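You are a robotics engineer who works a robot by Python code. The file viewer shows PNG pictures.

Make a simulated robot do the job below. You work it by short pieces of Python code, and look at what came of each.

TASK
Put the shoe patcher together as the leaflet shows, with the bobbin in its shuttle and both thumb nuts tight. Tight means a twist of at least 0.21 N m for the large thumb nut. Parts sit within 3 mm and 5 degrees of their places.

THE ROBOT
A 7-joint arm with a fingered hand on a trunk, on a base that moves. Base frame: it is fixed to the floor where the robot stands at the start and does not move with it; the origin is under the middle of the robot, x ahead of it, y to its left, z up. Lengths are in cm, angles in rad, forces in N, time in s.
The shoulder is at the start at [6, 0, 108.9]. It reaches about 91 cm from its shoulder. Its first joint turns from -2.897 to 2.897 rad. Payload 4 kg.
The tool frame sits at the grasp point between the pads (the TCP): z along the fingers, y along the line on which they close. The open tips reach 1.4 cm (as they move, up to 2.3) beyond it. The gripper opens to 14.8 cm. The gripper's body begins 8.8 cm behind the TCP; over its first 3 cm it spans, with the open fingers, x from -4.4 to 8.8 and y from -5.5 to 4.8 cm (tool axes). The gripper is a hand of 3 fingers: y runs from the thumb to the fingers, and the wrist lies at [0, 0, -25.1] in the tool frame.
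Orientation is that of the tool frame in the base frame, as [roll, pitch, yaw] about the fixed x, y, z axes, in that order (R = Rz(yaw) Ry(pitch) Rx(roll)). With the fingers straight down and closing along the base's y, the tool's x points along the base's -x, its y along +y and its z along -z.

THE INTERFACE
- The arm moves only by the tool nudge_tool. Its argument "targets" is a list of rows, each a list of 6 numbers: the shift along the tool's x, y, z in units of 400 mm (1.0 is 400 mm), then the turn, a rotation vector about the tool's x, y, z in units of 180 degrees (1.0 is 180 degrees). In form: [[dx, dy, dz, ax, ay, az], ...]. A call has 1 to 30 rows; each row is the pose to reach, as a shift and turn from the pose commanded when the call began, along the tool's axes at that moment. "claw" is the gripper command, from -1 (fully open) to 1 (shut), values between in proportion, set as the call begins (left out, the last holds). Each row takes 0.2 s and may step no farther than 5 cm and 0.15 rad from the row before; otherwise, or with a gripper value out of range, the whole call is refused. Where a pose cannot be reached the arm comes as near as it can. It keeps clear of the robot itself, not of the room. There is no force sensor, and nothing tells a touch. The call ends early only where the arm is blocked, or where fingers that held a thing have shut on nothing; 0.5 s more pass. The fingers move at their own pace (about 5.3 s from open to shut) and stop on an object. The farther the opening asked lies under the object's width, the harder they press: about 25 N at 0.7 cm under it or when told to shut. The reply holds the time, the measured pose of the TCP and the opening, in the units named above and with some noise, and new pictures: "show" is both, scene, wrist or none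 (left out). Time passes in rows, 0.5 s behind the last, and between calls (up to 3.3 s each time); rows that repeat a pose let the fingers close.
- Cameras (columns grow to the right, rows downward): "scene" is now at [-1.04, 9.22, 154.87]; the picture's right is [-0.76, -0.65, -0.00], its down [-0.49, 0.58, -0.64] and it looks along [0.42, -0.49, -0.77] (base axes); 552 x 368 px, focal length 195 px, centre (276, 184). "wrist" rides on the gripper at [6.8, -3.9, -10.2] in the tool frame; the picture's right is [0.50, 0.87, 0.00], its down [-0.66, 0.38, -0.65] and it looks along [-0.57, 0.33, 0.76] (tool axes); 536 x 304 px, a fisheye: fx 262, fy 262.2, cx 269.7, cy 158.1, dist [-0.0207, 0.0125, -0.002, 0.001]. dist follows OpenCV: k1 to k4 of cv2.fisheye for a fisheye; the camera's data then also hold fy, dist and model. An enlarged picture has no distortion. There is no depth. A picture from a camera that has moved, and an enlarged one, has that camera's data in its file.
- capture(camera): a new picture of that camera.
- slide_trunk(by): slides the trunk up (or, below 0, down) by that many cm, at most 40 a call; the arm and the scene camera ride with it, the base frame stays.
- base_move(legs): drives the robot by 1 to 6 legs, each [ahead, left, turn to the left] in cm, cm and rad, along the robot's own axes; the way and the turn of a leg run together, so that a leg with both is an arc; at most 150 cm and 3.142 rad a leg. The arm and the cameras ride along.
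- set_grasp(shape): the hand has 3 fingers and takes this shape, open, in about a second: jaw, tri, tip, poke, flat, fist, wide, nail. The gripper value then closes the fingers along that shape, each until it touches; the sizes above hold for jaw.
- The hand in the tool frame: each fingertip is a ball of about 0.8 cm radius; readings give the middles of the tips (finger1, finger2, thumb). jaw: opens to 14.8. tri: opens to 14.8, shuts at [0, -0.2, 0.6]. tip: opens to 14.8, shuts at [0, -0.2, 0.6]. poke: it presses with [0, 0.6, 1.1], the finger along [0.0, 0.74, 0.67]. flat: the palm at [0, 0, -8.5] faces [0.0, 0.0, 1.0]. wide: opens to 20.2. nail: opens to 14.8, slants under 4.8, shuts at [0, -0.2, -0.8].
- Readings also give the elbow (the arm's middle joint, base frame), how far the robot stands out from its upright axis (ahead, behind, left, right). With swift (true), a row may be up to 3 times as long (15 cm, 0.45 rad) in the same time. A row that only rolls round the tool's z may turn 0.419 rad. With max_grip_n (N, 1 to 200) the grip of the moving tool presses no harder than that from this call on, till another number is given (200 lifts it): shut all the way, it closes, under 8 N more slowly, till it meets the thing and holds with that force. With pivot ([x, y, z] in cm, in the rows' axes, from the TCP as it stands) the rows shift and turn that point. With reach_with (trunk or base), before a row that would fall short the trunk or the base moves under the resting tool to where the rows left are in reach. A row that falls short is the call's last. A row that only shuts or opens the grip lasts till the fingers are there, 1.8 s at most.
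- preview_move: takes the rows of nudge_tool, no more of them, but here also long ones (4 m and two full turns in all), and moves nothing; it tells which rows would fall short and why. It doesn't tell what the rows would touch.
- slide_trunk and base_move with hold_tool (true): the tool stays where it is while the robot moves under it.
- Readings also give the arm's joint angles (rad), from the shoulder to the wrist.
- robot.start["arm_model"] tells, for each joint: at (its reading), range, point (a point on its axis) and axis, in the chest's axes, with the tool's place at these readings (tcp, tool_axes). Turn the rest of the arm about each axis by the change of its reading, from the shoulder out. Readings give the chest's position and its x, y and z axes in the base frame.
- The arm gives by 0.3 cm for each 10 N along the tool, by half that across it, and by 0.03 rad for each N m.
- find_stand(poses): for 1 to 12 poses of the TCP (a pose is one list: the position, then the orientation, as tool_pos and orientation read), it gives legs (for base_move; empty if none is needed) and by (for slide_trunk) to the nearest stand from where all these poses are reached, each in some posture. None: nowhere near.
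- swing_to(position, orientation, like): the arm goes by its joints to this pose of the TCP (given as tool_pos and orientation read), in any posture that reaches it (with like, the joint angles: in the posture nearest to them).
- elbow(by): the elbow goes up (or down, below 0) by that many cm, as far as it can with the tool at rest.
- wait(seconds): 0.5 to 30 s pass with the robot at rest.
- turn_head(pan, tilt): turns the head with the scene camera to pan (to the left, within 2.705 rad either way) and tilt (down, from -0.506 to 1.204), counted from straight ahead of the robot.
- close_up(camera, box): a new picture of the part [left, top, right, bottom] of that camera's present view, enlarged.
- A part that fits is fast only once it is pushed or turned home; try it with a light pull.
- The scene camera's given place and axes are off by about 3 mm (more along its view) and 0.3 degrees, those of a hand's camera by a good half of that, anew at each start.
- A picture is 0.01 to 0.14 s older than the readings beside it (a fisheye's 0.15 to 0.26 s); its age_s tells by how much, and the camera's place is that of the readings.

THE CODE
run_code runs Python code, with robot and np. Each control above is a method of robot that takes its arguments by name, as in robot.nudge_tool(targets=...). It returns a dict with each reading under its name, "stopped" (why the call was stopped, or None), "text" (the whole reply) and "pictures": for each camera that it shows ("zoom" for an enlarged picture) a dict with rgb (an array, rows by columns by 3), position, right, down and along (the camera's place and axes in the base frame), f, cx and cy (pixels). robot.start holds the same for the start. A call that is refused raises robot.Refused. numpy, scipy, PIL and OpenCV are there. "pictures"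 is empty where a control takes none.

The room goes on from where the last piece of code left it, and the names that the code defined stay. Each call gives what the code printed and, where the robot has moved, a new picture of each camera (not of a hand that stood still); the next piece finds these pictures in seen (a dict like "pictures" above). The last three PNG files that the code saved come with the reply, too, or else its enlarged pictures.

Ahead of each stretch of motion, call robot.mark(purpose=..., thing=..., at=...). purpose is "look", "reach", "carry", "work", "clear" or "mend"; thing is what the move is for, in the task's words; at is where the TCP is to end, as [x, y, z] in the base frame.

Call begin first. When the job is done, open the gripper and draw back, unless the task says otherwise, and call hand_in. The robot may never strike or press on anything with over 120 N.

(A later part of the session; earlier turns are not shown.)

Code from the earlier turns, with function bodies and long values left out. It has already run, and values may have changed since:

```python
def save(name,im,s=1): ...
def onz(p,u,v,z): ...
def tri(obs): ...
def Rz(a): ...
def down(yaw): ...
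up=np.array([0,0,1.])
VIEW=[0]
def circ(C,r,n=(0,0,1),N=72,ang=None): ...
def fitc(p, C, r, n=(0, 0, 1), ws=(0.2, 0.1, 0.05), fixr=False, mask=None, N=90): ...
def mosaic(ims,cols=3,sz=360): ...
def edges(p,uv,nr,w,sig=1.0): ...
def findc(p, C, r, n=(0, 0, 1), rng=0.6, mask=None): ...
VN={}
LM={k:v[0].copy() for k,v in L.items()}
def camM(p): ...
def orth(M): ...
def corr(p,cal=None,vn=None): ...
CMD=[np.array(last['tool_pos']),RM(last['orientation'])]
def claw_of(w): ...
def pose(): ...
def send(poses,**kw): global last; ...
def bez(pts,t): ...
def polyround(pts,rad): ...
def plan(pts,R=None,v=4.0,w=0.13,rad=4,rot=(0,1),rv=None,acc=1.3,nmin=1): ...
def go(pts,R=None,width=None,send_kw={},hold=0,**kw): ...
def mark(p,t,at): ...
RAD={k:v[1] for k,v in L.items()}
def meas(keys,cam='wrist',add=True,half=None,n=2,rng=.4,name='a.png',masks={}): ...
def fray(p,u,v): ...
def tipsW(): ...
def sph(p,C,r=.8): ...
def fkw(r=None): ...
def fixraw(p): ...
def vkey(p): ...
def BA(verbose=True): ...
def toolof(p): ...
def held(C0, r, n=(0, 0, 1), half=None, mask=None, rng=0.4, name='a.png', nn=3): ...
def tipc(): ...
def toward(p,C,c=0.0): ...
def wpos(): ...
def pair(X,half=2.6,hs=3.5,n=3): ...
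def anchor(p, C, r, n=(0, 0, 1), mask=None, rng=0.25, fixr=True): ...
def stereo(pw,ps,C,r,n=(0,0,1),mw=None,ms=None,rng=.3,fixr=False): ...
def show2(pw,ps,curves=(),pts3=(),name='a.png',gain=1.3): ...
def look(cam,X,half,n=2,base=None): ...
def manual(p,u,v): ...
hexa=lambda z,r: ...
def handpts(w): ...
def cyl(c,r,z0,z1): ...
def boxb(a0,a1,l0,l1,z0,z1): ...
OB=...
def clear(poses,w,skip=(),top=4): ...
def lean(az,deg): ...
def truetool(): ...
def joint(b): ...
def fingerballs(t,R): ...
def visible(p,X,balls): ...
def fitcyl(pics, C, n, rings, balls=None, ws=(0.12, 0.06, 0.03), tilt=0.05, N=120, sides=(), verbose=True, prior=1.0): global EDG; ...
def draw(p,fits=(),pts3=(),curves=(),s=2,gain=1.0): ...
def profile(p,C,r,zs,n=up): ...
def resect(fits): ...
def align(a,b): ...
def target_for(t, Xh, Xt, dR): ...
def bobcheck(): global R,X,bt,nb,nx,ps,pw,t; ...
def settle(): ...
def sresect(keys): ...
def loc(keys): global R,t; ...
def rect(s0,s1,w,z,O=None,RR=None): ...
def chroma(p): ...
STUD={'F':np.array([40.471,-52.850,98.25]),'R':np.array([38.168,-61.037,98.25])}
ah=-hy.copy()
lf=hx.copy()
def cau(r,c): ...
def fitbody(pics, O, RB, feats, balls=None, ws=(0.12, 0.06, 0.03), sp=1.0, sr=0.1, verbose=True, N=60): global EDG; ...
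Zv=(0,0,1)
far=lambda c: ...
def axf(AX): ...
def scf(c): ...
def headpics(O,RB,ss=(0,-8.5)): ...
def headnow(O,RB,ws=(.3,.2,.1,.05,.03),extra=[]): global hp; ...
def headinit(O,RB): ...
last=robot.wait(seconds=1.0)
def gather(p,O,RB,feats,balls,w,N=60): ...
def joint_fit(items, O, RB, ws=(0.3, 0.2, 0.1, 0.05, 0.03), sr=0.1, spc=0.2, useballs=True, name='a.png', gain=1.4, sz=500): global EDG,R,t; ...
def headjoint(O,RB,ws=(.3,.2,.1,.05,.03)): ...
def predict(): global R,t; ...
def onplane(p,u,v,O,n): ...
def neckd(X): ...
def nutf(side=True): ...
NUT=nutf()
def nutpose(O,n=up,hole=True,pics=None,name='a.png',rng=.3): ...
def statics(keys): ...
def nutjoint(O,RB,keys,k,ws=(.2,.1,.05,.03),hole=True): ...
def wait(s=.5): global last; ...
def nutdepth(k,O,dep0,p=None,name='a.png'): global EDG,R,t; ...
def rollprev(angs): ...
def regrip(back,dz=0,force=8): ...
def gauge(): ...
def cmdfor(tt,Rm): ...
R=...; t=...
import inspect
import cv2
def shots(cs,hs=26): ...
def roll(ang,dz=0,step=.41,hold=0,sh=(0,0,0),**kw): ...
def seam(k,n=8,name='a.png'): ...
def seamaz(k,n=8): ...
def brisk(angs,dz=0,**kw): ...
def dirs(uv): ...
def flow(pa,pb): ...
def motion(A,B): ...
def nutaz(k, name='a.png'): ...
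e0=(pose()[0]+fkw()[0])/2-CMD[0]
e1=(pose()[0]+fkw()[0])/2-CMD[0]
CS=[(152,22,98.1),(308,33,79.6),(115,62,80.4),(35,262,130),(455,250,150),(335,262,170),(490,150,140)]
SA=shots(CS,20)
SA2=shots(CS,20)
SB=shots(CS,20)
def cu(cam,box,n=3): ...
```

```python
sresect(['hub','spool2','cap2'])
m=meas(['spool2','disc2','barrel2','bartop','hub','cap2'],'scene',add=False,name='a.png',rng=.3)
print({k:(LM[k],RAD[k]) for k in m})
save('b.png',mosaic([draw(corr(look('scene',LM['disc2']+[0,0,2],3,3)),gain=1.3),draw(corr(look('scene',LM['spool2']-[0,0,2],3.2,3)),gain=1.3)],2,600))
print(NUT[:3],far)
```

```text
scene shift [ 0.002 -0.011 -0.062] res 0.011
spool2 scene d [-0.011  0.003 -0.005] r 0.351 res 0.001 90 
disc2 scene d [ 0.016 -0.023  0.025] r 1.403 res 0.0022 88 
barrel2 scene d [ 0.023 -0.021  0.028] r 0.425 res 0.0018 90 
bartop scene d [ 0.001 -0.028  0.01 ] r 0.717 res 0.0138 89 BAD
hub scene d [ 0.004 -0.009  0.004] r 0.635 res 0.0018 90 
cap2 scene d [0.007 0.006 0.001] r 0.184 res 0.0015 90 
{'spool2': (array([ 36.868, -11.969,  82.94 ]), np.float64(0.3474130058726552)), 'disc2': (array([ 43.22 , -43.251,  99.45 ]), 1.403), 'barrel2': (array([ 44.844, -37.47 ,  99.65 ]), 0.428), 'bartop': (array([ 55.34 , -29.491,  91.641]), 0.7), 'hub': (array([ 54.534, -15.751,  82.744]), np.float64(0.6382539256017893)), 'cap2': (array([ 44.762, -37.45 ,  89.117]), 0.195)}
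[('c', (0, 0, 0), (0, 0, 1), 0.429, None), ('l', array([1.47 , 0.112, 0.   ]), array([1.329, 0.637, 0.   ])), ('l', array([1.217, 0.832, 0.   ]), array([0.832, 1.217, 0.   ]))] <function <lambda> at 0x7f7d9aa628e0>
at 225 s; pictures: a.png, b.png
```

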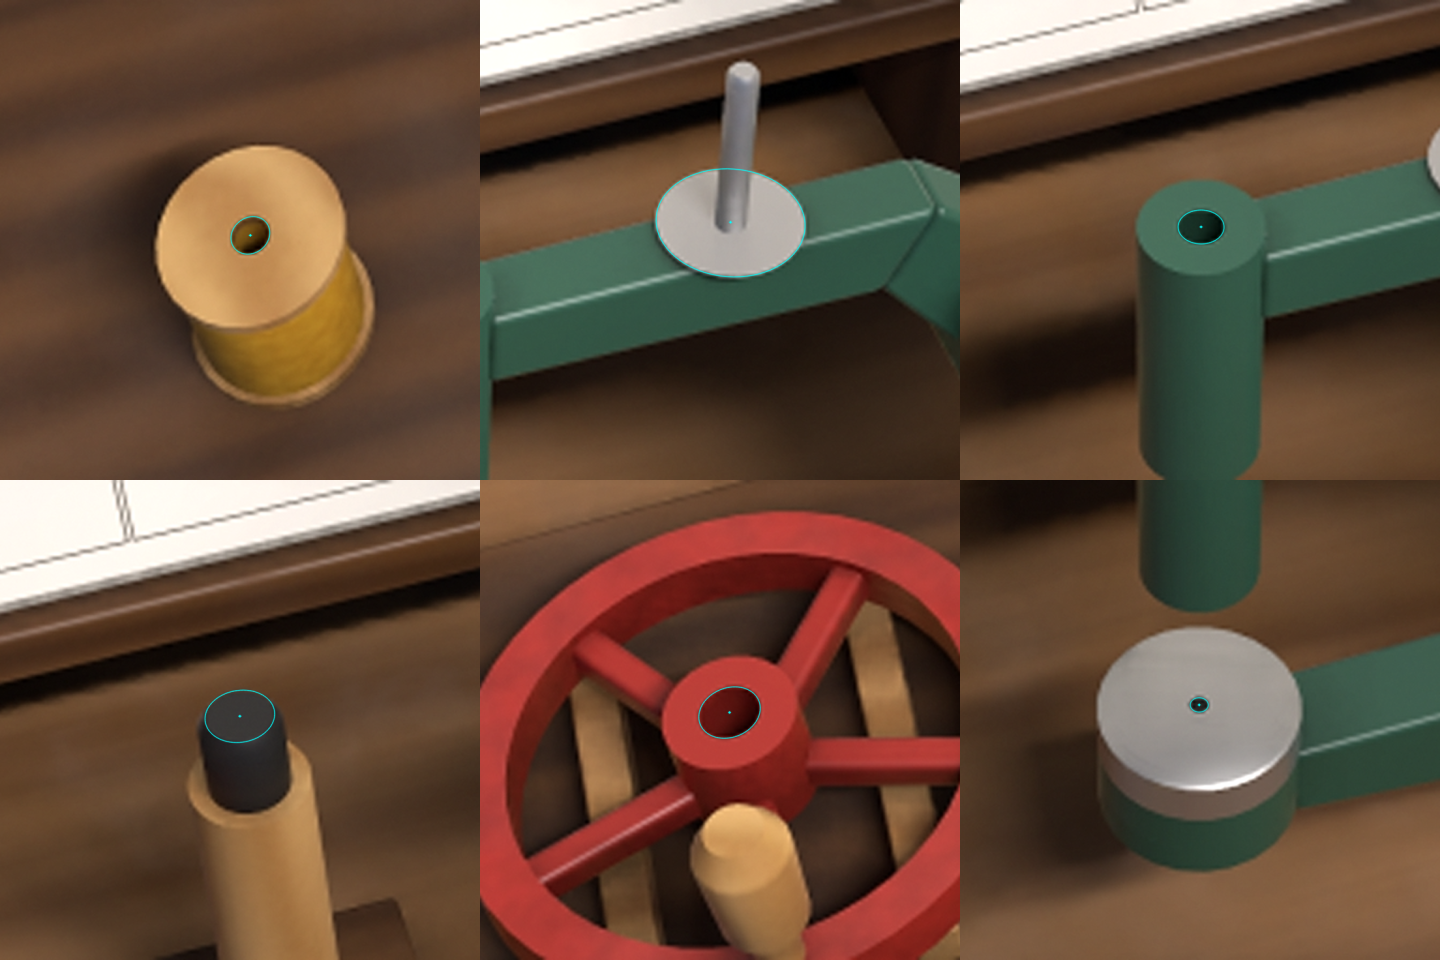

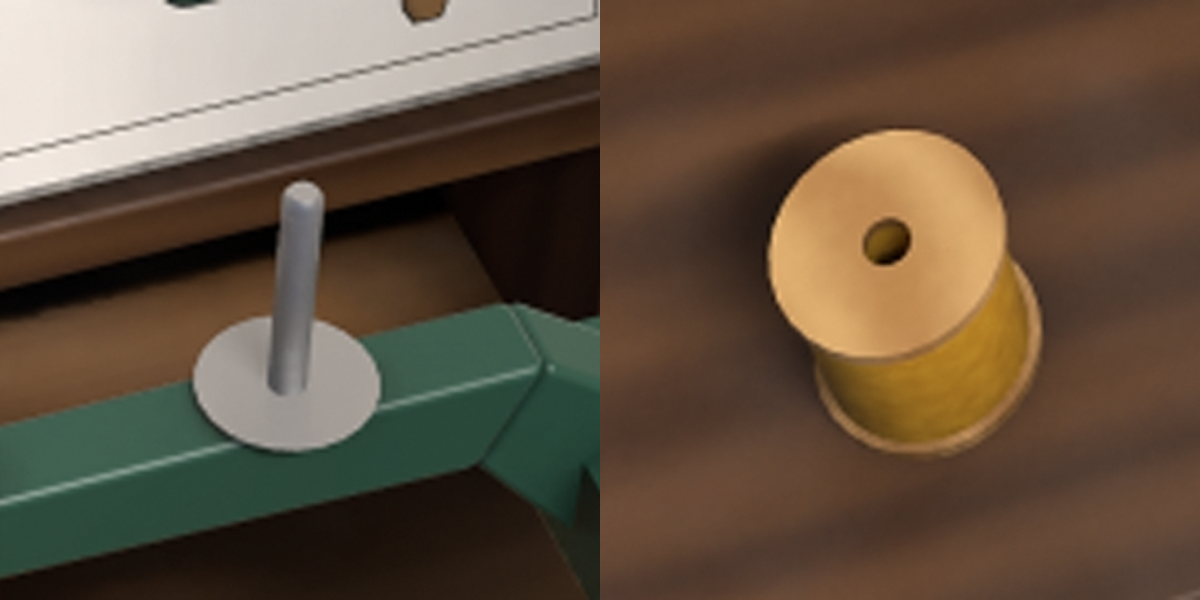

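```python
for k in('disc2','barrel2'): LM[k]=onz(corr(look('scene',LM[k],3,2)),*m[k]['uv'],LM[k][2]) if False else m[k]['C'].copy()
OB['nutF']=cyl(STUD['F'],1.5,96.8,98.2)
Rg=down(np.radians(195));g=LM['spool2']+[-.08,-.1,-.45-.1]
pts=[CMD[0]+[-2.5,2,4],np.array([34,-40,104.]),g+[0,0,9],g]
ps=plan(pts,Rg,rad=7);print(len(ps),clear(ps,5.0,top=6));print(send(ps,preview=True))
```

```text
19 [('spool', (0.68, 'th', 18)), ('nutR', (1.62, 'f1', 0)), ('table', (2.06, 'f1', 18)), ('studR', (2.37, 'f1', 0)), ('top', (2.6, 'th', 0)), ('spin', (2.86, 'f1', 6))]
every row is in reach
fingertips at the last pose, as now bent (base frame): [[39.4, -12.6, 81.7], [35.0, -13.8, 81.7], [36.2, -9.4, 81.6]]
at 225 s; pictures: scene, wrist
```

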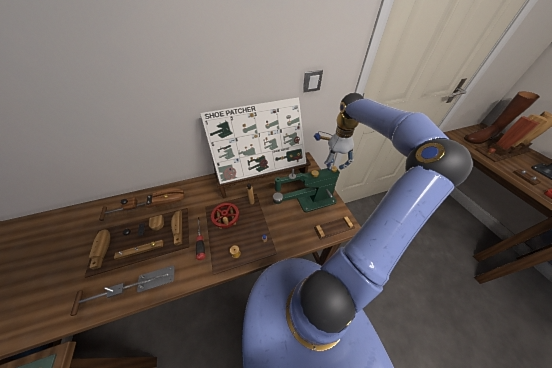

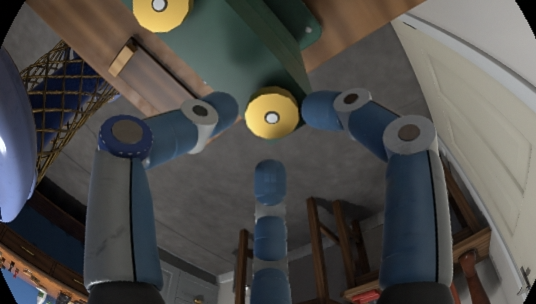

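```python
pts=[CMD[0]+[-2.5,2,4],np.array([33,-40,104.]),g+[0,0,12],g]
ps=plan(pts,Rg,rad=6);print(np.round([p-g for p,_ in ps[-7:]],1))
mark('reach','spool',g)
go(pts,Rg,width=5.4,rad=6,hold=1)
m=loc(['spool2','pinholder']);print('spool in tool',R.T@(LM['spool2']-t))
save('a.png',draw(corr(look('wrist',LM['spool2']-[0,0,1.5],3.5,2)),gain=1.3))
```

```text
[[-0.9 -6.6 14.3]
 [-0.4 -3.1 12.6]
 [-0.1 -0.7  9.6]
 [ 0.   0.   5.7]
 [ 0.   0.   2.6]
 [ 0.   0.   0.6]
 [ 0.   0.   0. ]]
t 229.4 stop None tcp [ 36.73 -11.91  82.14] err [-0.058  0.159 -0.25 ] rot [-0.001  0.002  0.002] w 5.48 
  q [-2.827, -0.834, -2.112, 2.293, -1.192, 0.754, 2.644] elbow [28.16, -33.58, 130.15] tips [[2.93, 1.86, 0.54], [-2.98, 1.65, 0.6], [0.04, -3.52, 0.57]] chest z 108.81
resect [0.082 0.085 0.125] [-0.1   -0.097  1.463] {'spool2': 0.001, 'pinholder': 0.0}
true [ 36.646 -12.153  82.231] true-cmd [-0.142 -0.084 -0.159] [-0.002  0.002 -0.001]
spool in tool [ 0.261 -0.12  -0.71 ]
at 229 s; pictures: scene, wrist, a.png
```

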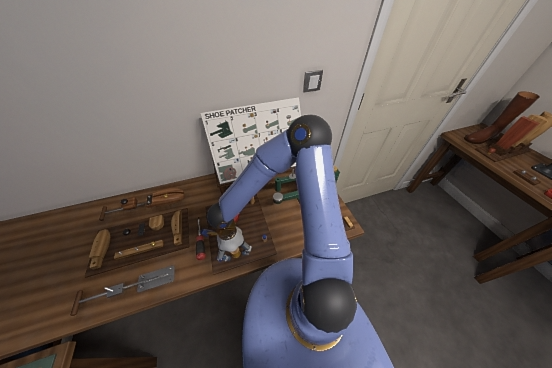

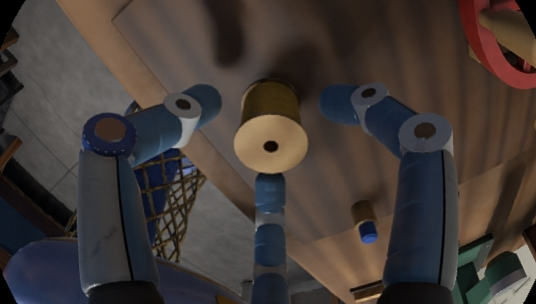

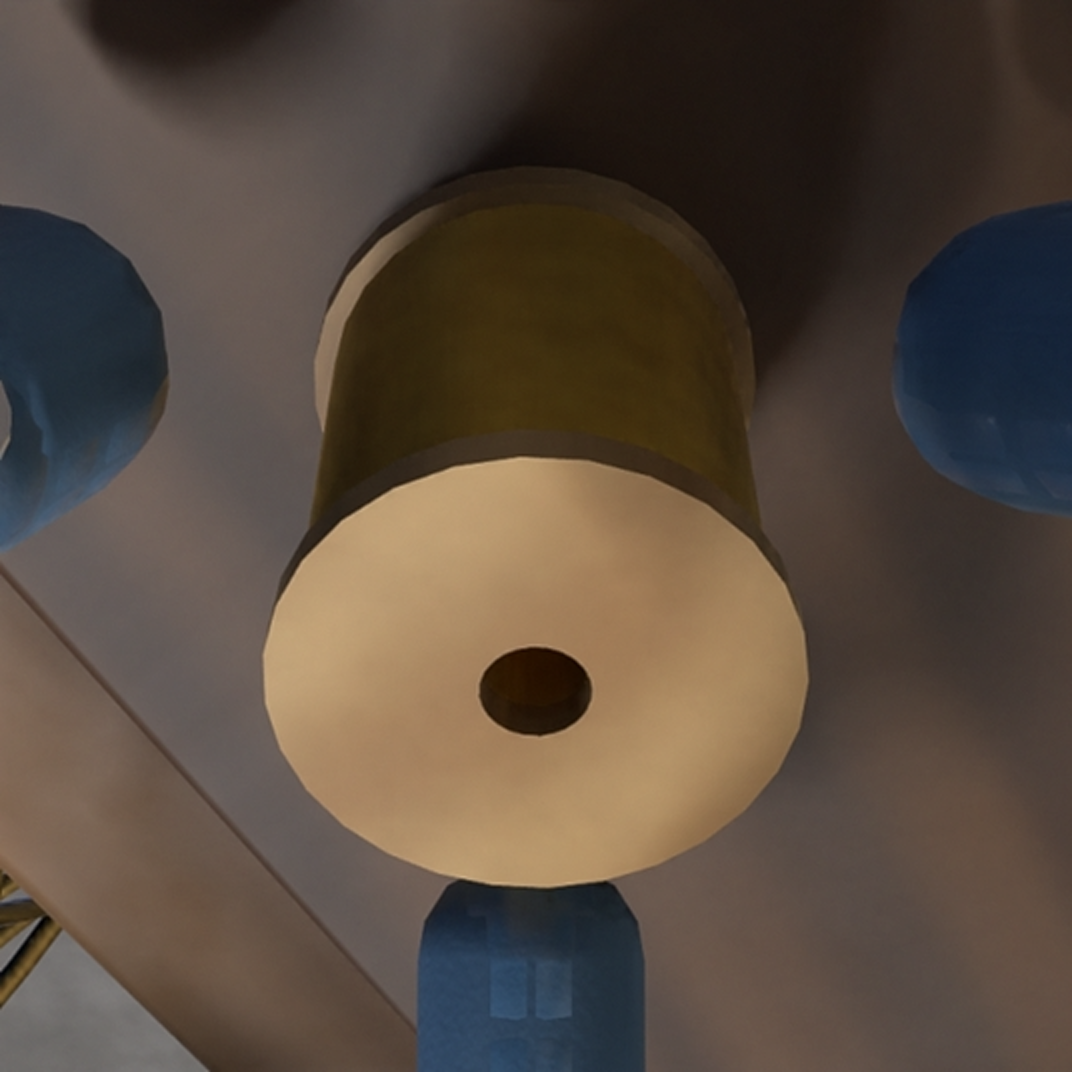

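```python
SPOOL=[('c',(0,0,0),Zv,.347,None),('c',(0,0,0),Zv,1.69,None),('c',(0,0,-4),Zv,1.69,.25)]
p=corr(look('wrist',LM['spool2']-[0,0,1.5],3.,3));OS,RS=fitbody([p],LM['spool2'],np.eye(3),SPOOL,fingerballs(t,R),ws=(.06,.03));print(RS[:,2])
c=CMD[0]+CMD[1]@[.18,-.14,-.08]
send([(c,CMD[1]),(c,CMD[1])],claw=1,max_grip_n=6)
m=loc(['pinholder'])
p=corr(look('wrist',LM['spool2']-[0,0,1.5],3.,3));OS,RS=fitbody([p],LM['spool2'],np.eye(3),SPOOL,fingerballs(t,R),ws=(.2,.1,.06,.03));print(RS[:,2],R.T@(OS-t))
save('a.png',draw(p,gain=1.3))
```

```text
body [ 36.897 -11.934  82.992] d [0.03  0.035 0.053] rot [-0.002  0.     0.022] n [142] med 0.35 sd [0.015 0.015 0.027 0.001 0.001 0.082]
[0.    0.002 1.   ]
t 230.3 stop None tcp [ 36.98 -11.86  82.34] err [ 0.054  0.027 -0.13 ] rot [-0.001  0.002  0.002] w 3.68 
  q [-2.815, -0.859, -2.089, 2.288, -1.211, 0.78, 2.658] elbow [28.41, -33.87, 129.58] tips [[2.3, 1.3, 0.5], [-2.31, 1.41, 0.62], [-0.06, -2.43, 0.62]] chest z 108.89
resect [-0.065  0.113  0.006] [-0.174 -0.415  4.744] {'pinholder': 0.0}
true [ 36.804 -11.858  82.43 ] true-cmd [-0.122  0.029 -0.04 ] [-0.002  0.001 -0.003]
body [ 36.984 -11.812  83.076] d [0.116 0.157 0.136] rot [-0.002  0.001  0.005] n [144] med 0.35 sd [0.007 0.008 0.013 0.001 0.001 0.098]
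[0.001 0.002 1.   ] [ 0.185  0.003 -0.646]
at 231 s; pictures: scene, wrist, a.png
```

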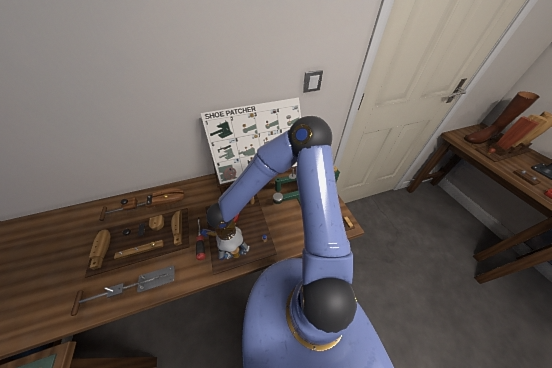

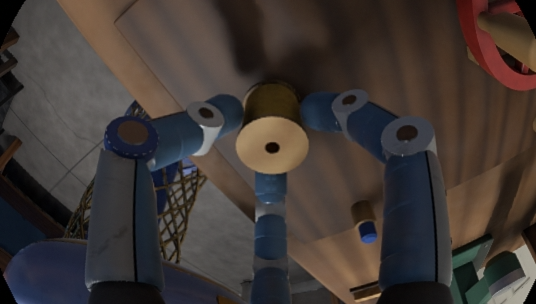

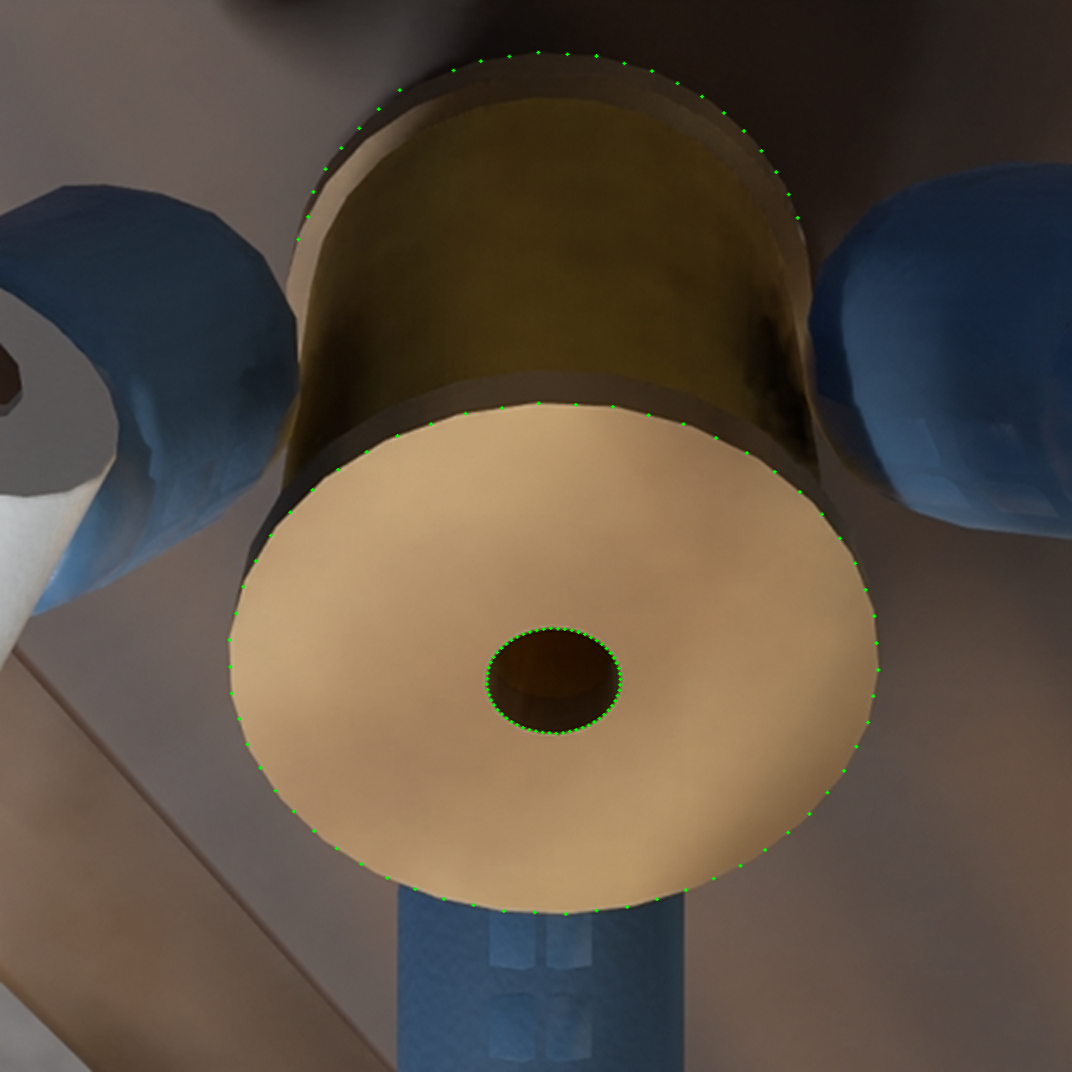

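```python
SPOOL=[('c',(0,0,0),Zv,.349,None),('c',(0,0,0),Zv,1.70,None),('c',(0,0,-4),Zv,1.70,.25)]
send([(CMD[0],CMD[1])],claw=1,max_grip_n=6)
assert 2.4<last['width']<3.3
PT=LM['disc2']+[0,0,4.0]
c=PT+[0,-.1,3.35+1.2]
pts=[CMD[0]+[0,0,9],np.array([41.5,-31,c[2]+1]),c+[0,0,1.0],c]
ps=plan(pts,rad=5);print(clear(ps,3,skip=['spool']),np.round([p for p,_ in ps],1))
mark('carry','spool',LM['disc2']+[0,0,3.35])
go(pts,rad=5,hold=1);settle()
VN['wrist',VIEW[0]]=np.zeros(6)
ps_=[corr(look(cm,PT+[0,0,1.],5.5,2)) for cm in('wrist','scene')];save('a.png',mosaic([draw(p,gain=1.3) for p in ps_],2,700))
```

```text
t 231.2 stop None tcp [ 36.99 -11.86  82.33] err [ 0.064  0.027 -0.14 ] rot [-0.001  0.002  0.002] w 2.58 
  q [-2.815, -0.857, -2.089, 2.288, -1.211, 0.78, 2.658] elbow [28.41, -33.87, 129.58] tips [[1.96, 1.1, 0.62], [-1.94, 1.04, 0.55], [0.03, -1.9, 0.6]] chest z 108.89
[('table', (3.02, 'f1', 0)), ('spin', (3.51, 'th', 14)), ('crank', (4.97, 'f1', 0)), ('wheel', (7.13, 'f1', 0))] [[ 36.9 -11.9  83.4]
 [ 36.9 -11.9  85.5]
 [ 37.  -12.1  88.9]
 [ 37.3 -13.6  92.5]
 [ 37.9 -16.1  95.3]
 [ 38.6 -18.9  97.9]
 [ 39.3 -21.7 100.5]
 [ 40.  -24.6 103.1]
 [ 40.6 -27.4 105.7]
 [ 41.3 -30.5 107.8]
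 [ 41.9 -34.2 108.9]
 [ 42.5 -38.1 109. ]
 [ 42.9 -41.2 108.9]
 [ 43.2 -43.  108.5]
 [ 43.2 -43.4 108. ]]
t 234.7 stop None tcp [ 43.2  -43.26 108.04] err [-0.036  0.113  0.015] rot [-0.001  0.002  0.002] w 2.73 
  q [-1.948, -0.86, -1.522, 1.635, -0.86, 1.567, 1.501] elbow [11.02, -46.81, 131.16] tips [[1.85, 1.06, 0.48], [-1.81, 1.1, 0.5], [0.0, -1.95, 0.53]] chest z 108.79
at 235 s; pictures: scene, wrist, a.png
```

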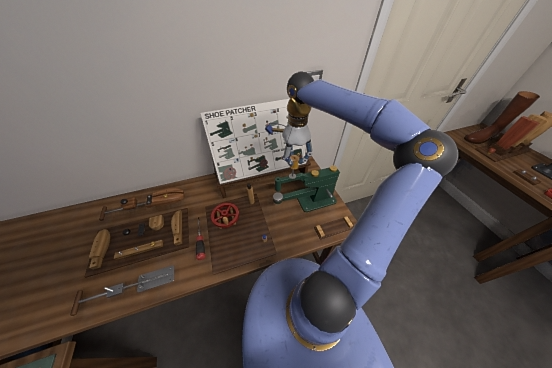

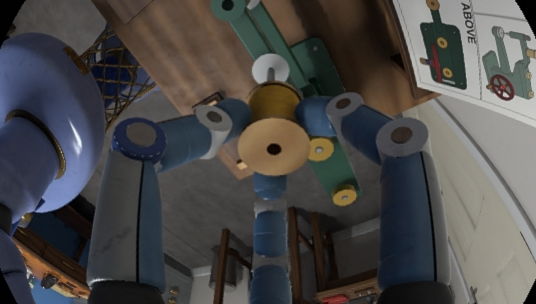

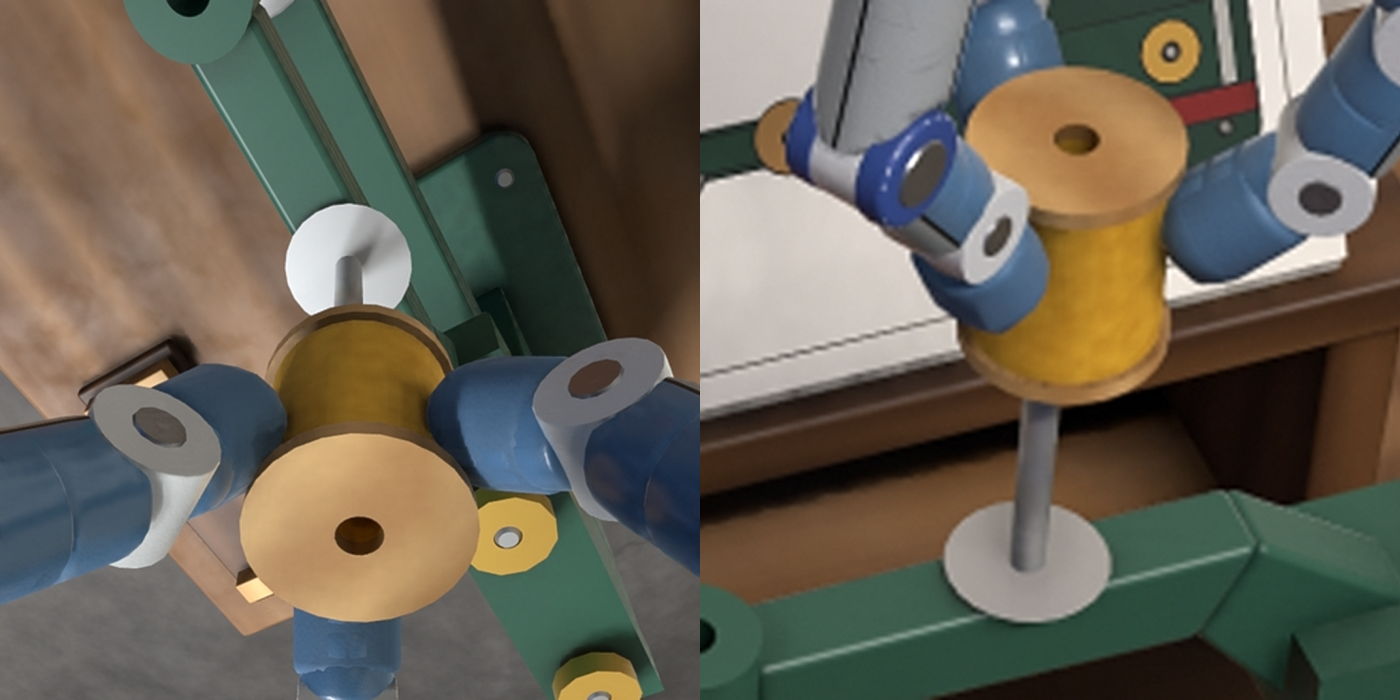

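```python
sresect(['hub','cap2'])
def spoolfit(O,RB,keys,ws=(.25,.12,.06,.03),scene=True):
    it=[(corr(look('wrist',O-[0,0,1.6],2.9,3)),SPOOL,True)]
    if scene: it.append((corr(look('scene',O-[0,0,2],3,3)),SPOOL,True))
    O,RB=joint_fit(it+statics(keys),O,RB,ws,sz=450)
    n=RB[:,2];print('bottom-pin top',O-4*n-PT,'axis',n,'in tool',R.T@(O-t));return O,RB
m=loc(['disc2','barrel2'])
p=corr(look('wrist',t+[0,0,.7],2.2,2));O=findc(p,t+R@[.15,.15,-.8],1.7,up,rng=.4)['C']
OS,RS=spoolfit(O,np.eye(3),['F','R','disc2','barrel2'])
mw=meas(['disc2','barrel2'],'wrist',add=False,name=None,rng=.15);ms=meas(['disc2','barrel2'],'scene',add=False,name=None,rng=.15)
print(mw['disc2'].keys());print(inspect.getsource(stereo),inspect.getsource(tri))
```

```text
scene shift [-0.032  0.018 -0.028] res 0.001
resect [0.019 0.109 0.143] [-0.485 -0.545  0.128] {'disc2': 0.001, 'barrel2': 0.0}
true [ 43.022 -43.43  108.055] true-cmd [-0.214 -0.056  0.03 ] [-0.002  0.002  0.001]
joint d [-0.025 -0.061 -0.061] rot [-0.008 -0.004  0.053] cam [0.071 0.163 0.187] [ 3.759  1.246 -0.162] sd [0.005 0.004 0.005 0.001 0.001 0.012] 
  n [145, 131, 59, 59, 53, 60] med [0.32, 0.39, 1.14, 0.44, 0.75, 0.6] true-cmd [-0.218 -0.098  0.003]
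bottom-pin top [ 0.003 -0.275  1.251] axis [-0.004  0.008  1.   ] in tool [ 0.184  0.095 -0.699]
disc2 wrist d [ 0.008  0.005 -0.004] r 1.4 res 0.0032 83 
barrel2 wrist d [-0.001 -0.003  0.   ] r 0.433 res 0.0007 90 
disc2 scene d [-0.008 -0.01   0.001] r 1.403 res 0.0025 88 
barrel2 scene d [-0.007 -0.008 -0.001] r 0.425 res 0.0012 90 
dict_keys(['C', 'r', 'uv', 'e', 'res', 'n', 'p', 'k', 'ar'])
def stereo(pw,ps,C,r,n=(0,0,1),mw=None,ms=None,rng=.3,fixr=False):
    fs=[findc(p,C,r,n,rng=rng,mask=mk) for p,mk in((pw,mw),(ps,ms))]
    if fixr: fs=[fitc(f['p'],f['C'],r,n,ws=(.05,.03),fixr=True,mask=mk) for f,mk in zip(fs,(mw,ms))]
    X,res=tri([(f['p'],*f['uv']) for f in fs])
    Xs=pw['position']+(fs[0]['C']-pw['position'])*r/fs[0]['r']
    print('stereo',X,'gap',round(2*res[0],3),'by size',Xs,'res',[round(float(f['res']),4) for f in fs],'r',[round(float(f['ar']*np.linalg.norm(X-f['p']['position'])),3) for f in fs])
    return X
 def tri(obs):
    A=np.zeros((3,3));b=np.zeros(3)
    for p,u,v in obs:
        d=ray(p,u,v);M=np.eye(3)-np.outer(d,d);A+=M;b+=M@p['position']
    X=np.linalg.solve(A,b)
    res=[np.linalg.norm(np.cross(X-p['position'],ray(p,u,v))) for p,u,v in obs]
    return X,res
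at 235 s; pictures: a.png
```

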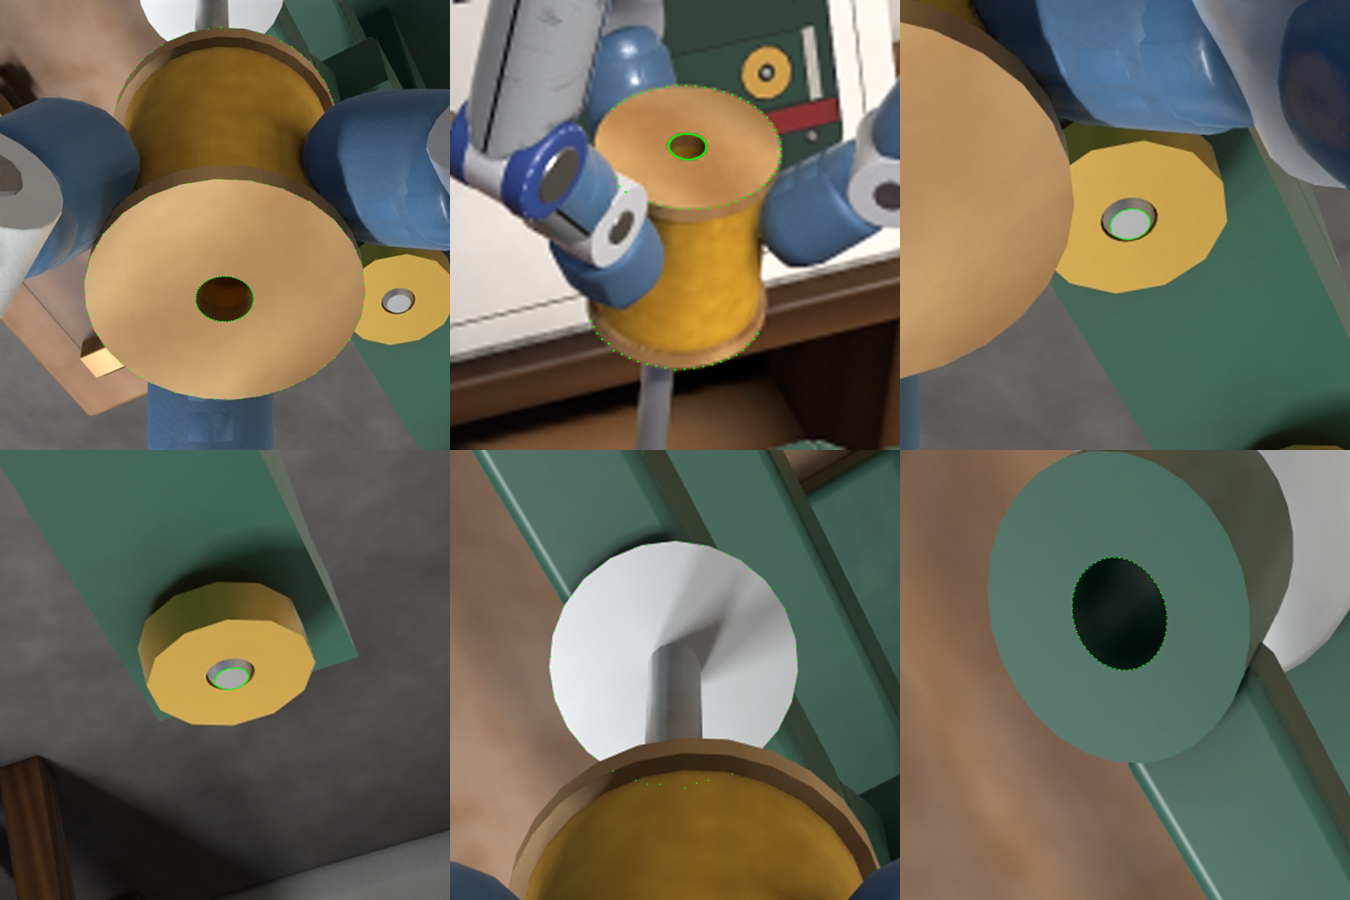

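```python
d=PT-(OS-4*RS[:,2]);c1=CMD[0]+d+[0,0,.35];c2=CMD[0]+d+[0,0,-1.0];mv=c2-CMD[0]
send([(CMD[0]+[d[0],d[1],-.4],CMD[1]),(c1,CMD[1])]+[(c1+(c2-c1)*u,CMD[1]) for u in(.25,.6,1,1)])
m=loc(['barrel2','studR'])
OS,RS=spoolfit(OS+mv,RS,['R','barrel2'])
```

```text
t 236.2 stop None tcp [ 43.26 -42.88 105.78] err [0.027 0.219 0.006] rot [-0.001  0.002  0.002] w 2.74 
  q [-1.946, -0.876, -1.548, 1.689, -0.88, 1.515, 1.525] elbow [10.94, -47.15, 130.59] tips [[1.85, 1.1, 0.57], [-1.81, 1.1, 0.5], [0.0, -1.95, 0.53]] chest z 108.79
resect [0.011 0.141 0.243] [-0.469 -0.606 -0.072] {'barrel2': 0.0, 'studR': 0.0}
true [ 43.02  -43.162 105.757] true-cmd [-0.214 -0.064 -0.017] [-0.003  0.002  0.001]
joint d [ 0.053 -0.004 -0.004] rot [-0.001  0.029 -0.005] cam [0.04  0.218 0.211] [1.684 1.224 0.491] sd [0.004 0.003 0.004 0.001 0.001 0.1  ] 
  n [145, 128, 59, 60] med [0.39, 0.27, 0.18, 0.7] true-cmd [-0.21  -0.082  0.037]
bottom-pin top [-0.062 -0.006 -1.003] axis [0.024 0.009 1.   ] in tool [ 0.222  0.127 -0.66 ]
at 236 s; pictures: scene, wrist, a.png
```

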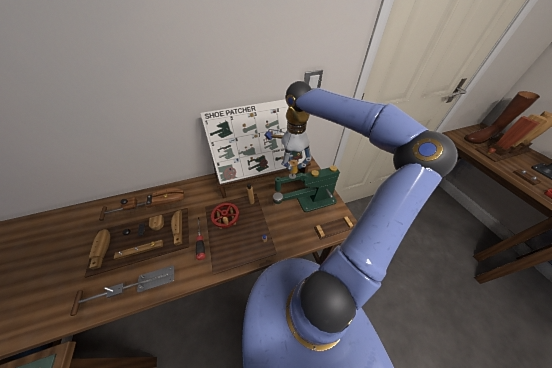

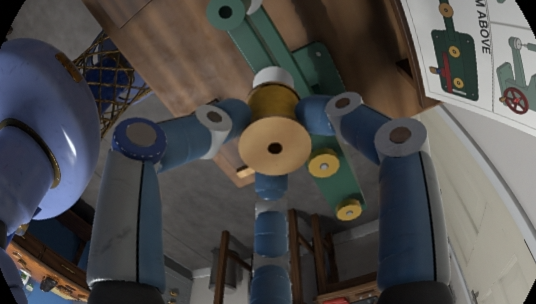

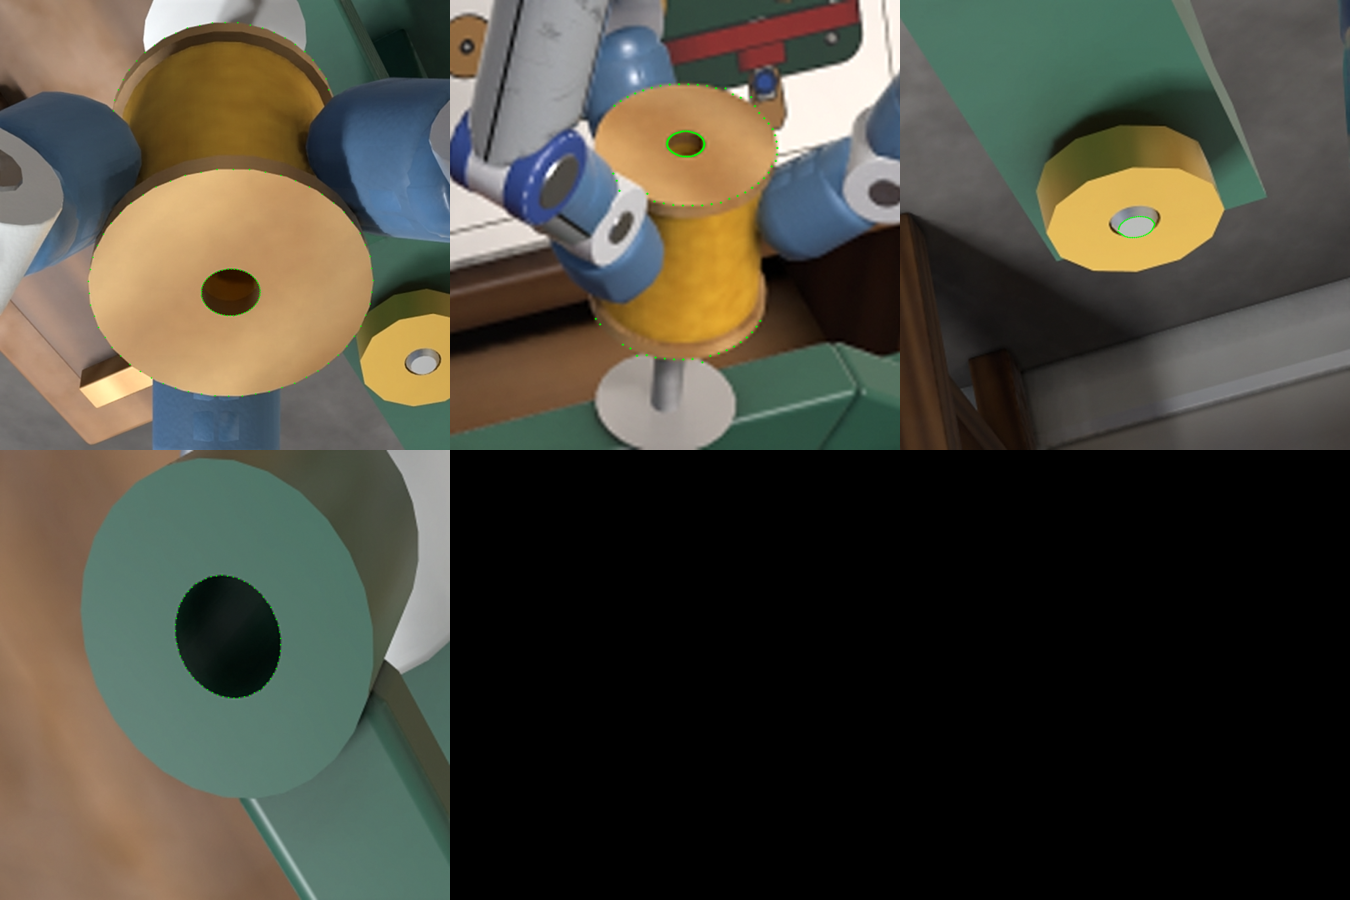

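```python
c0=CMD[0].copy();mv=np.array([-.04,-.02,-3.15])
send([(c0+[mv[0],mv[1],mv[2]*u],CMD[1]) for u in(.12,.35,.62,.85,1,1)])
m=loc(['barrel2','studR'])
OS,RS=spoolfit(PT.copy(),np.eye(3),['R','barrel2'])
```

```text
t 238.1 stop None tcp [ 43.19 -42.84 102.64] err [-0.003  0.279  0.016] rot [-0.001  0.002  0.002] w 2.74 
  q [-1.95, -0.918, -1.583, 1.751, -0.929, 1.454, 1.559] elbow [11.25, -48.09, 129.47] tips [[1.88, 1.14, 0.53], [-1.81, 1.1, 0.5], [0.0, -1.95, 0.53]] chest z 108.84
resect [0.001 0.178 0.186] [-0.543 -0.638 -0.272] {'barrel2': 0.0, 'studR': 0.0}
true [ 43.023 -43.128 102.647] true-cmd [-0.17  -0.009  0.023] [-0.002  0.003  0.002]
joint d [-0.021  0.071 -0.113] rot [-0.001  0.002 -0.002] cam [-0.025  0.143  0.215] [-2.271 -1.031 -0.662] sd [0.003 0.003 0.003 0.001 0.001 0.044] 
  n [145, 132, 59, 60] med [0.4, 0.42, 0.13, 0.19] true-cmd [-0.18  -0.006 -0.012]
bottom-pin top [-0.03   0.066 -4.113] axis [0.002 0.001 1.   ] in tool [ 0.172  0.131 -0.751]
at 238 s; pictures: scene, wrist, a.png
```

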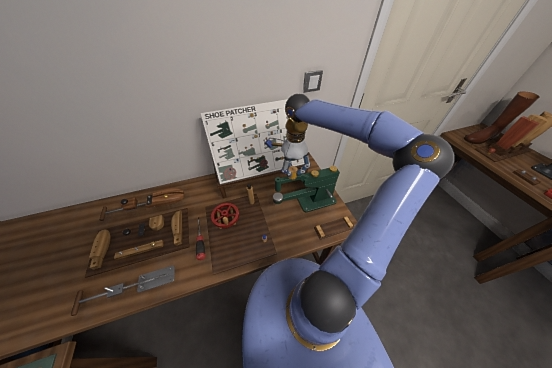

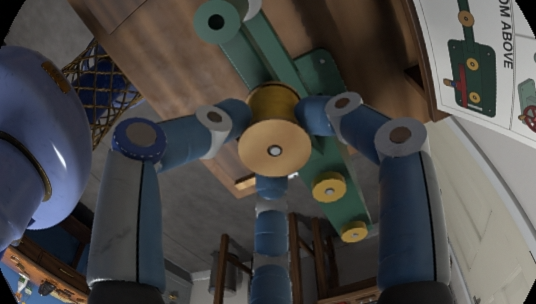

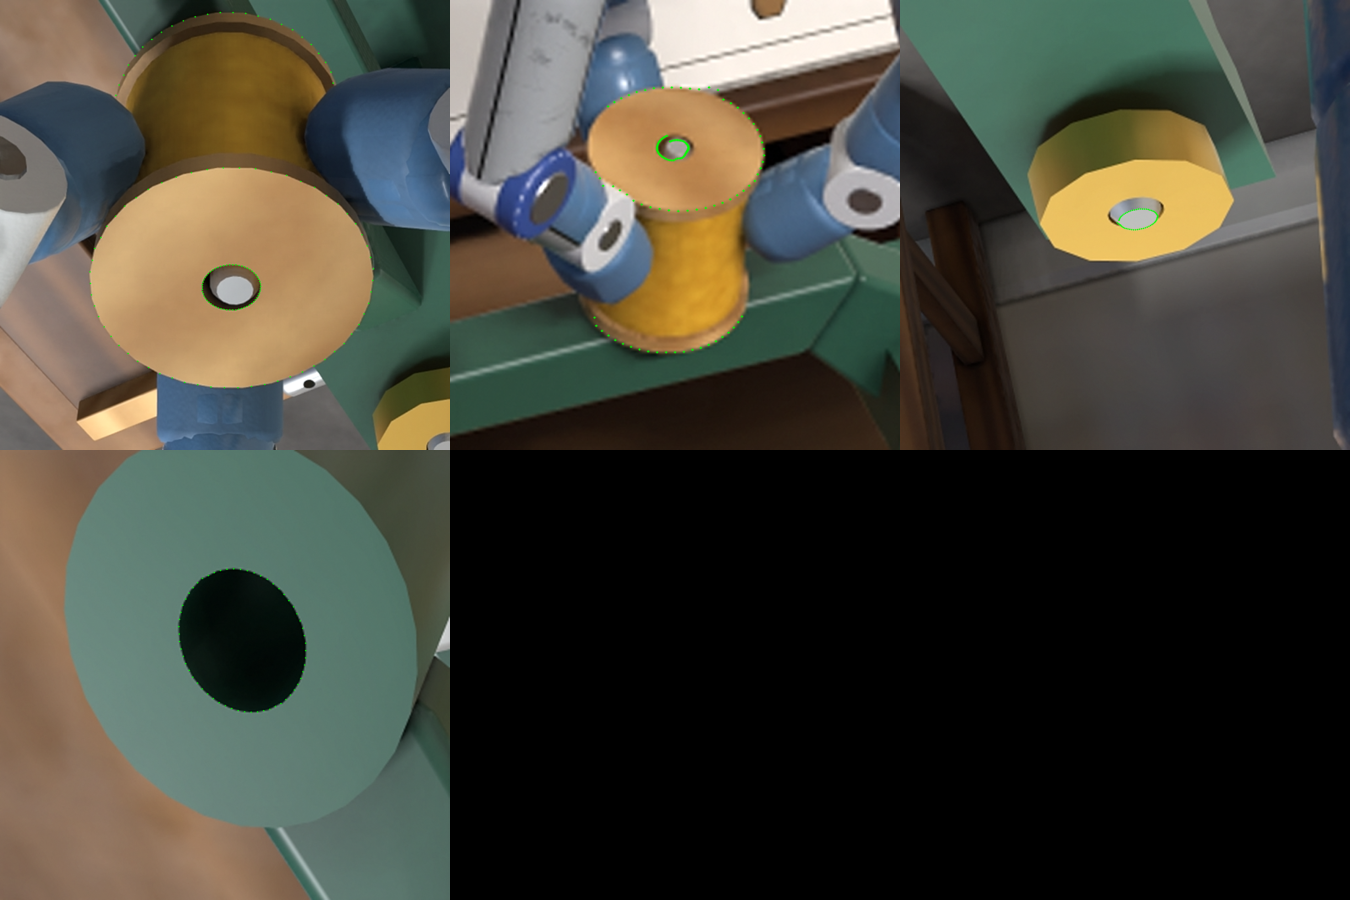

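```python
OB['spool']=cyl(LM['disc2'],1.7,99.45,103.45)
g=np.array([55.335,-29.50,91.25])
for y in(165,180,195,210,225,240,255):
    print(y,clear([(g+[0,0,z],down(np.radians(y))) for z in(0,4,8,14)],3.6,skip=['bar','holder'],top=2),clear([(LM['barrel2']+[0,0,1.7],down(np.radians(y)))],3.0,skip=['barrel','head'],top=2))
```

```text
165 [('stand', (0.66, 'f1', 0)), ('barrel', (5.81, 'f2', 0))] [('neck', (1.05, 'f2', 0)), ('spool', (2.52, 'f2', 0))]
180 [('stand', (0.24, 'f1', 0)), ('barrel', (5.18, 'f2', 1))] [('neck', (0.88, 'f2', 0)), ('spool', (1.42, 'f2', 0))]
195 [('stand', (0.11, 'f1', 0)), ('barrel', (5.19, 'f2', 0))] [('spool', (0.19, 'f2', 0)), ('neck', (0.74, 'f2', 0))]
210 [('stand', (0.26, 'f1', 0)), ('barrel', (5.85, 'f2', 1))] [('spool', (-0.96, 'f2', 0)), ('spin', (0.3, 'f2', 0))]
225 [('stand', (0.71, 'f1', 0)), ('barrel', (6.97, 'f2', 0))] [('spool', (-1.23, 'f2', 0)), ('spin', (-0.28, 'f2', 0))]
240 [('stand', (1.44, 'f1', 0)), ('barrel', (7.1, 'body', 0))] [('spool', (-0.85, 'f2', 0)), ('spin', (0.44, 'f2', 0))]
255 [('stand', (2.31, 'f2', 0)), ('barrel', (7.11, 'body', 0))] [('spool', (0.31, 'f2', 0)), ('neck', (0.79, 'f2', 0))]
at 238 s; pictures: none, as the robot has not moved
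```

```python
pw_=corr(fixraw(dict(cu('wrist',[440,20,535,130],1),cam='wrist'))) if False else cu('wrist',[440,20,535,130],1)
ps_=cu('scene',[262,125,312,175],1)
save('a.png',pw_['rgb']);save('b.png',ps_['rgb'])
```

```text
at 238 s; pictures: a.png, b.png
```

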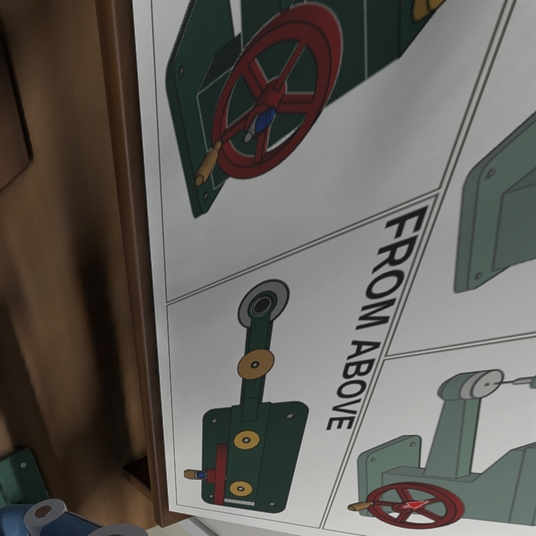

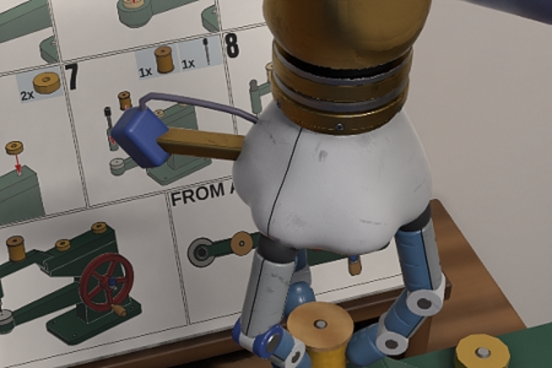

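```python
for a,b in[((167,302),(188,333)),((441,190),(167,193)),((262,305),(201,253)),((255,364),(242,243)),((263,120),(113,283))]:
    X,res=tri([({**pw_,'position':np.array(pw_['position'])},*a),({**ps_,'position':np.array(ps_['position'])},*b)]);print(X@ah,X@lf,X[2],np.round(res,2))
print(g@ah,g@lf,LM['hub']@ah,LM['hub']@lf)
```

```text
69.20571583985308 -27.770680431682223 88.6598532264256 [0.16 0.16]
72.73991939190346 -27.53738715829476 97.74494988372352 [0.21 0.21]
70.9890447724137 -29.278239372508537 93.658108820286 [0.14 0.14]
71.24678714887338 -32.17271022122417 93.4111948651045 [0.16 0.16]
69.78504082938446 -23.043271687341818 94.11507396533104 [0.2 0.2]
61.251904247239914 -13.4319191140713 56.761846315198625 -0.412523349465826
at 238 s; pictures: none, as the robot has not moved
```

```python
_ledge=boxb(66.8,80,-48,12,78,88.5)
OB['stand']=lambda X:np.minimum(_ledge(X),-((X@ah-68.6)*np.cos(.35)-(X[:,2]-88.7)*np.sin(.35)))
Rg=down(np.radians(170));g=np.array([55.335,-29.55,91.27])
pts=[CMD[0]+[0,0,5.5],np.array([51.5,-33.5,106.]),g+[0,0,8],g]
ps=plan(pts,Rg,rad=3.5,rot=(.15,.8),v=3.5);print(len(ps),clear(ps,4.4,top=6),np.round([p for p,_ in ps],1))
mark('clear','spool',CMD[0]+[0,0,4])
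send([(CMD[0],CMD[1])],claw=claw_of(4.4))
assert last['width']>3.9
mark('reach','needle bar',g)
go(pts,Rg,rad=3.5,rot=(.15,.8),v=3.5,hold=1)
m=loc(['barrel2','cap2','hub']);print('knob in tool',R.T@(LM['bartop']-t))
save('a.png',mosaic([draw(corr(look('wrist',LM['bartop']-[0,0,1],2.5,2)),gain=1.5),draw(corr(look('scene',PT-[0,0,2],3.5,2)),gain=1.3)],2,600))
```

```text
12 [('spool', (0.37, 'f1', 0)), ('holder', (1.15, 'th', 11)), ('bar', (1.19, 'th', 10)), ('spin', (1.73, 'f2', 0)), ('stand', (2.53, 'f1', 11)), ('neck', (2.93, 'f2', 0))] [[ 43.2 -43.1 103.5]
 [ 43.3 -43.  105.7]
 [ 44.9 -41.2 107.6]
 [ 47.1 -38.6 107.1]
 [ 49.3 -36.  106.6]
 [ 51.4 -33.6 105.4]
 [ 53.2 -31.8 103.1]
 [ 54.6 -30.3 100.3]
 [ 55.3 -29.6  97. ]
 [ 55.3 -29.6  93.8]
 [ 55.3 -29.6  91.9]
 [ 55.3 -29.6  91.3]]
t 239.3 stop None tcp [ 43.22 -42.78 102.6 ] err [ 0.027  0.339 -0.024] rot [-0.001  0.002  0.002] w 4.5 
  q [-1.95, -0.918, -1.585, 1.751, -0.93, 1.454, 1.559] elbow [11.25, -48.09, 129.47] tips [[2.46, 1.46, 0.55], [-2.58, 1.49, 0.57], [-0.03, -2.89, 0.45]] chest z 108.84
t 242.1 stop None tcp [ 55.33 -29.55  91.17] err [-0.005  0.    -0.1  ] rot [-0.005 -0.    -0.002] w 4.52 
  q [-2.553, -1.033, -1.963, 1.569, -1.004, 1.239, 2.258] elbow [26.76, -41.79, 124.92] tips [[2.57, 1.51, 0.56], [-2.58, 1.49, 0.57], [-0.03, -2.89, 0.45]] chest z 108.83
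resect [ 0.077  0.132 -0.095] [-1.274 -0.479  1.015] {'cap2': 0.001, 'hub': 0.0}
true [ 55.218 -29.682  91.342] true-cmd [-0.117 -0.132  0.072] [-0.006 -0.    -0.005]
knob in tool [ 0.087 -0.208 -0.3  ]
at 242 s; pictures: scene, wrist, a.png
```

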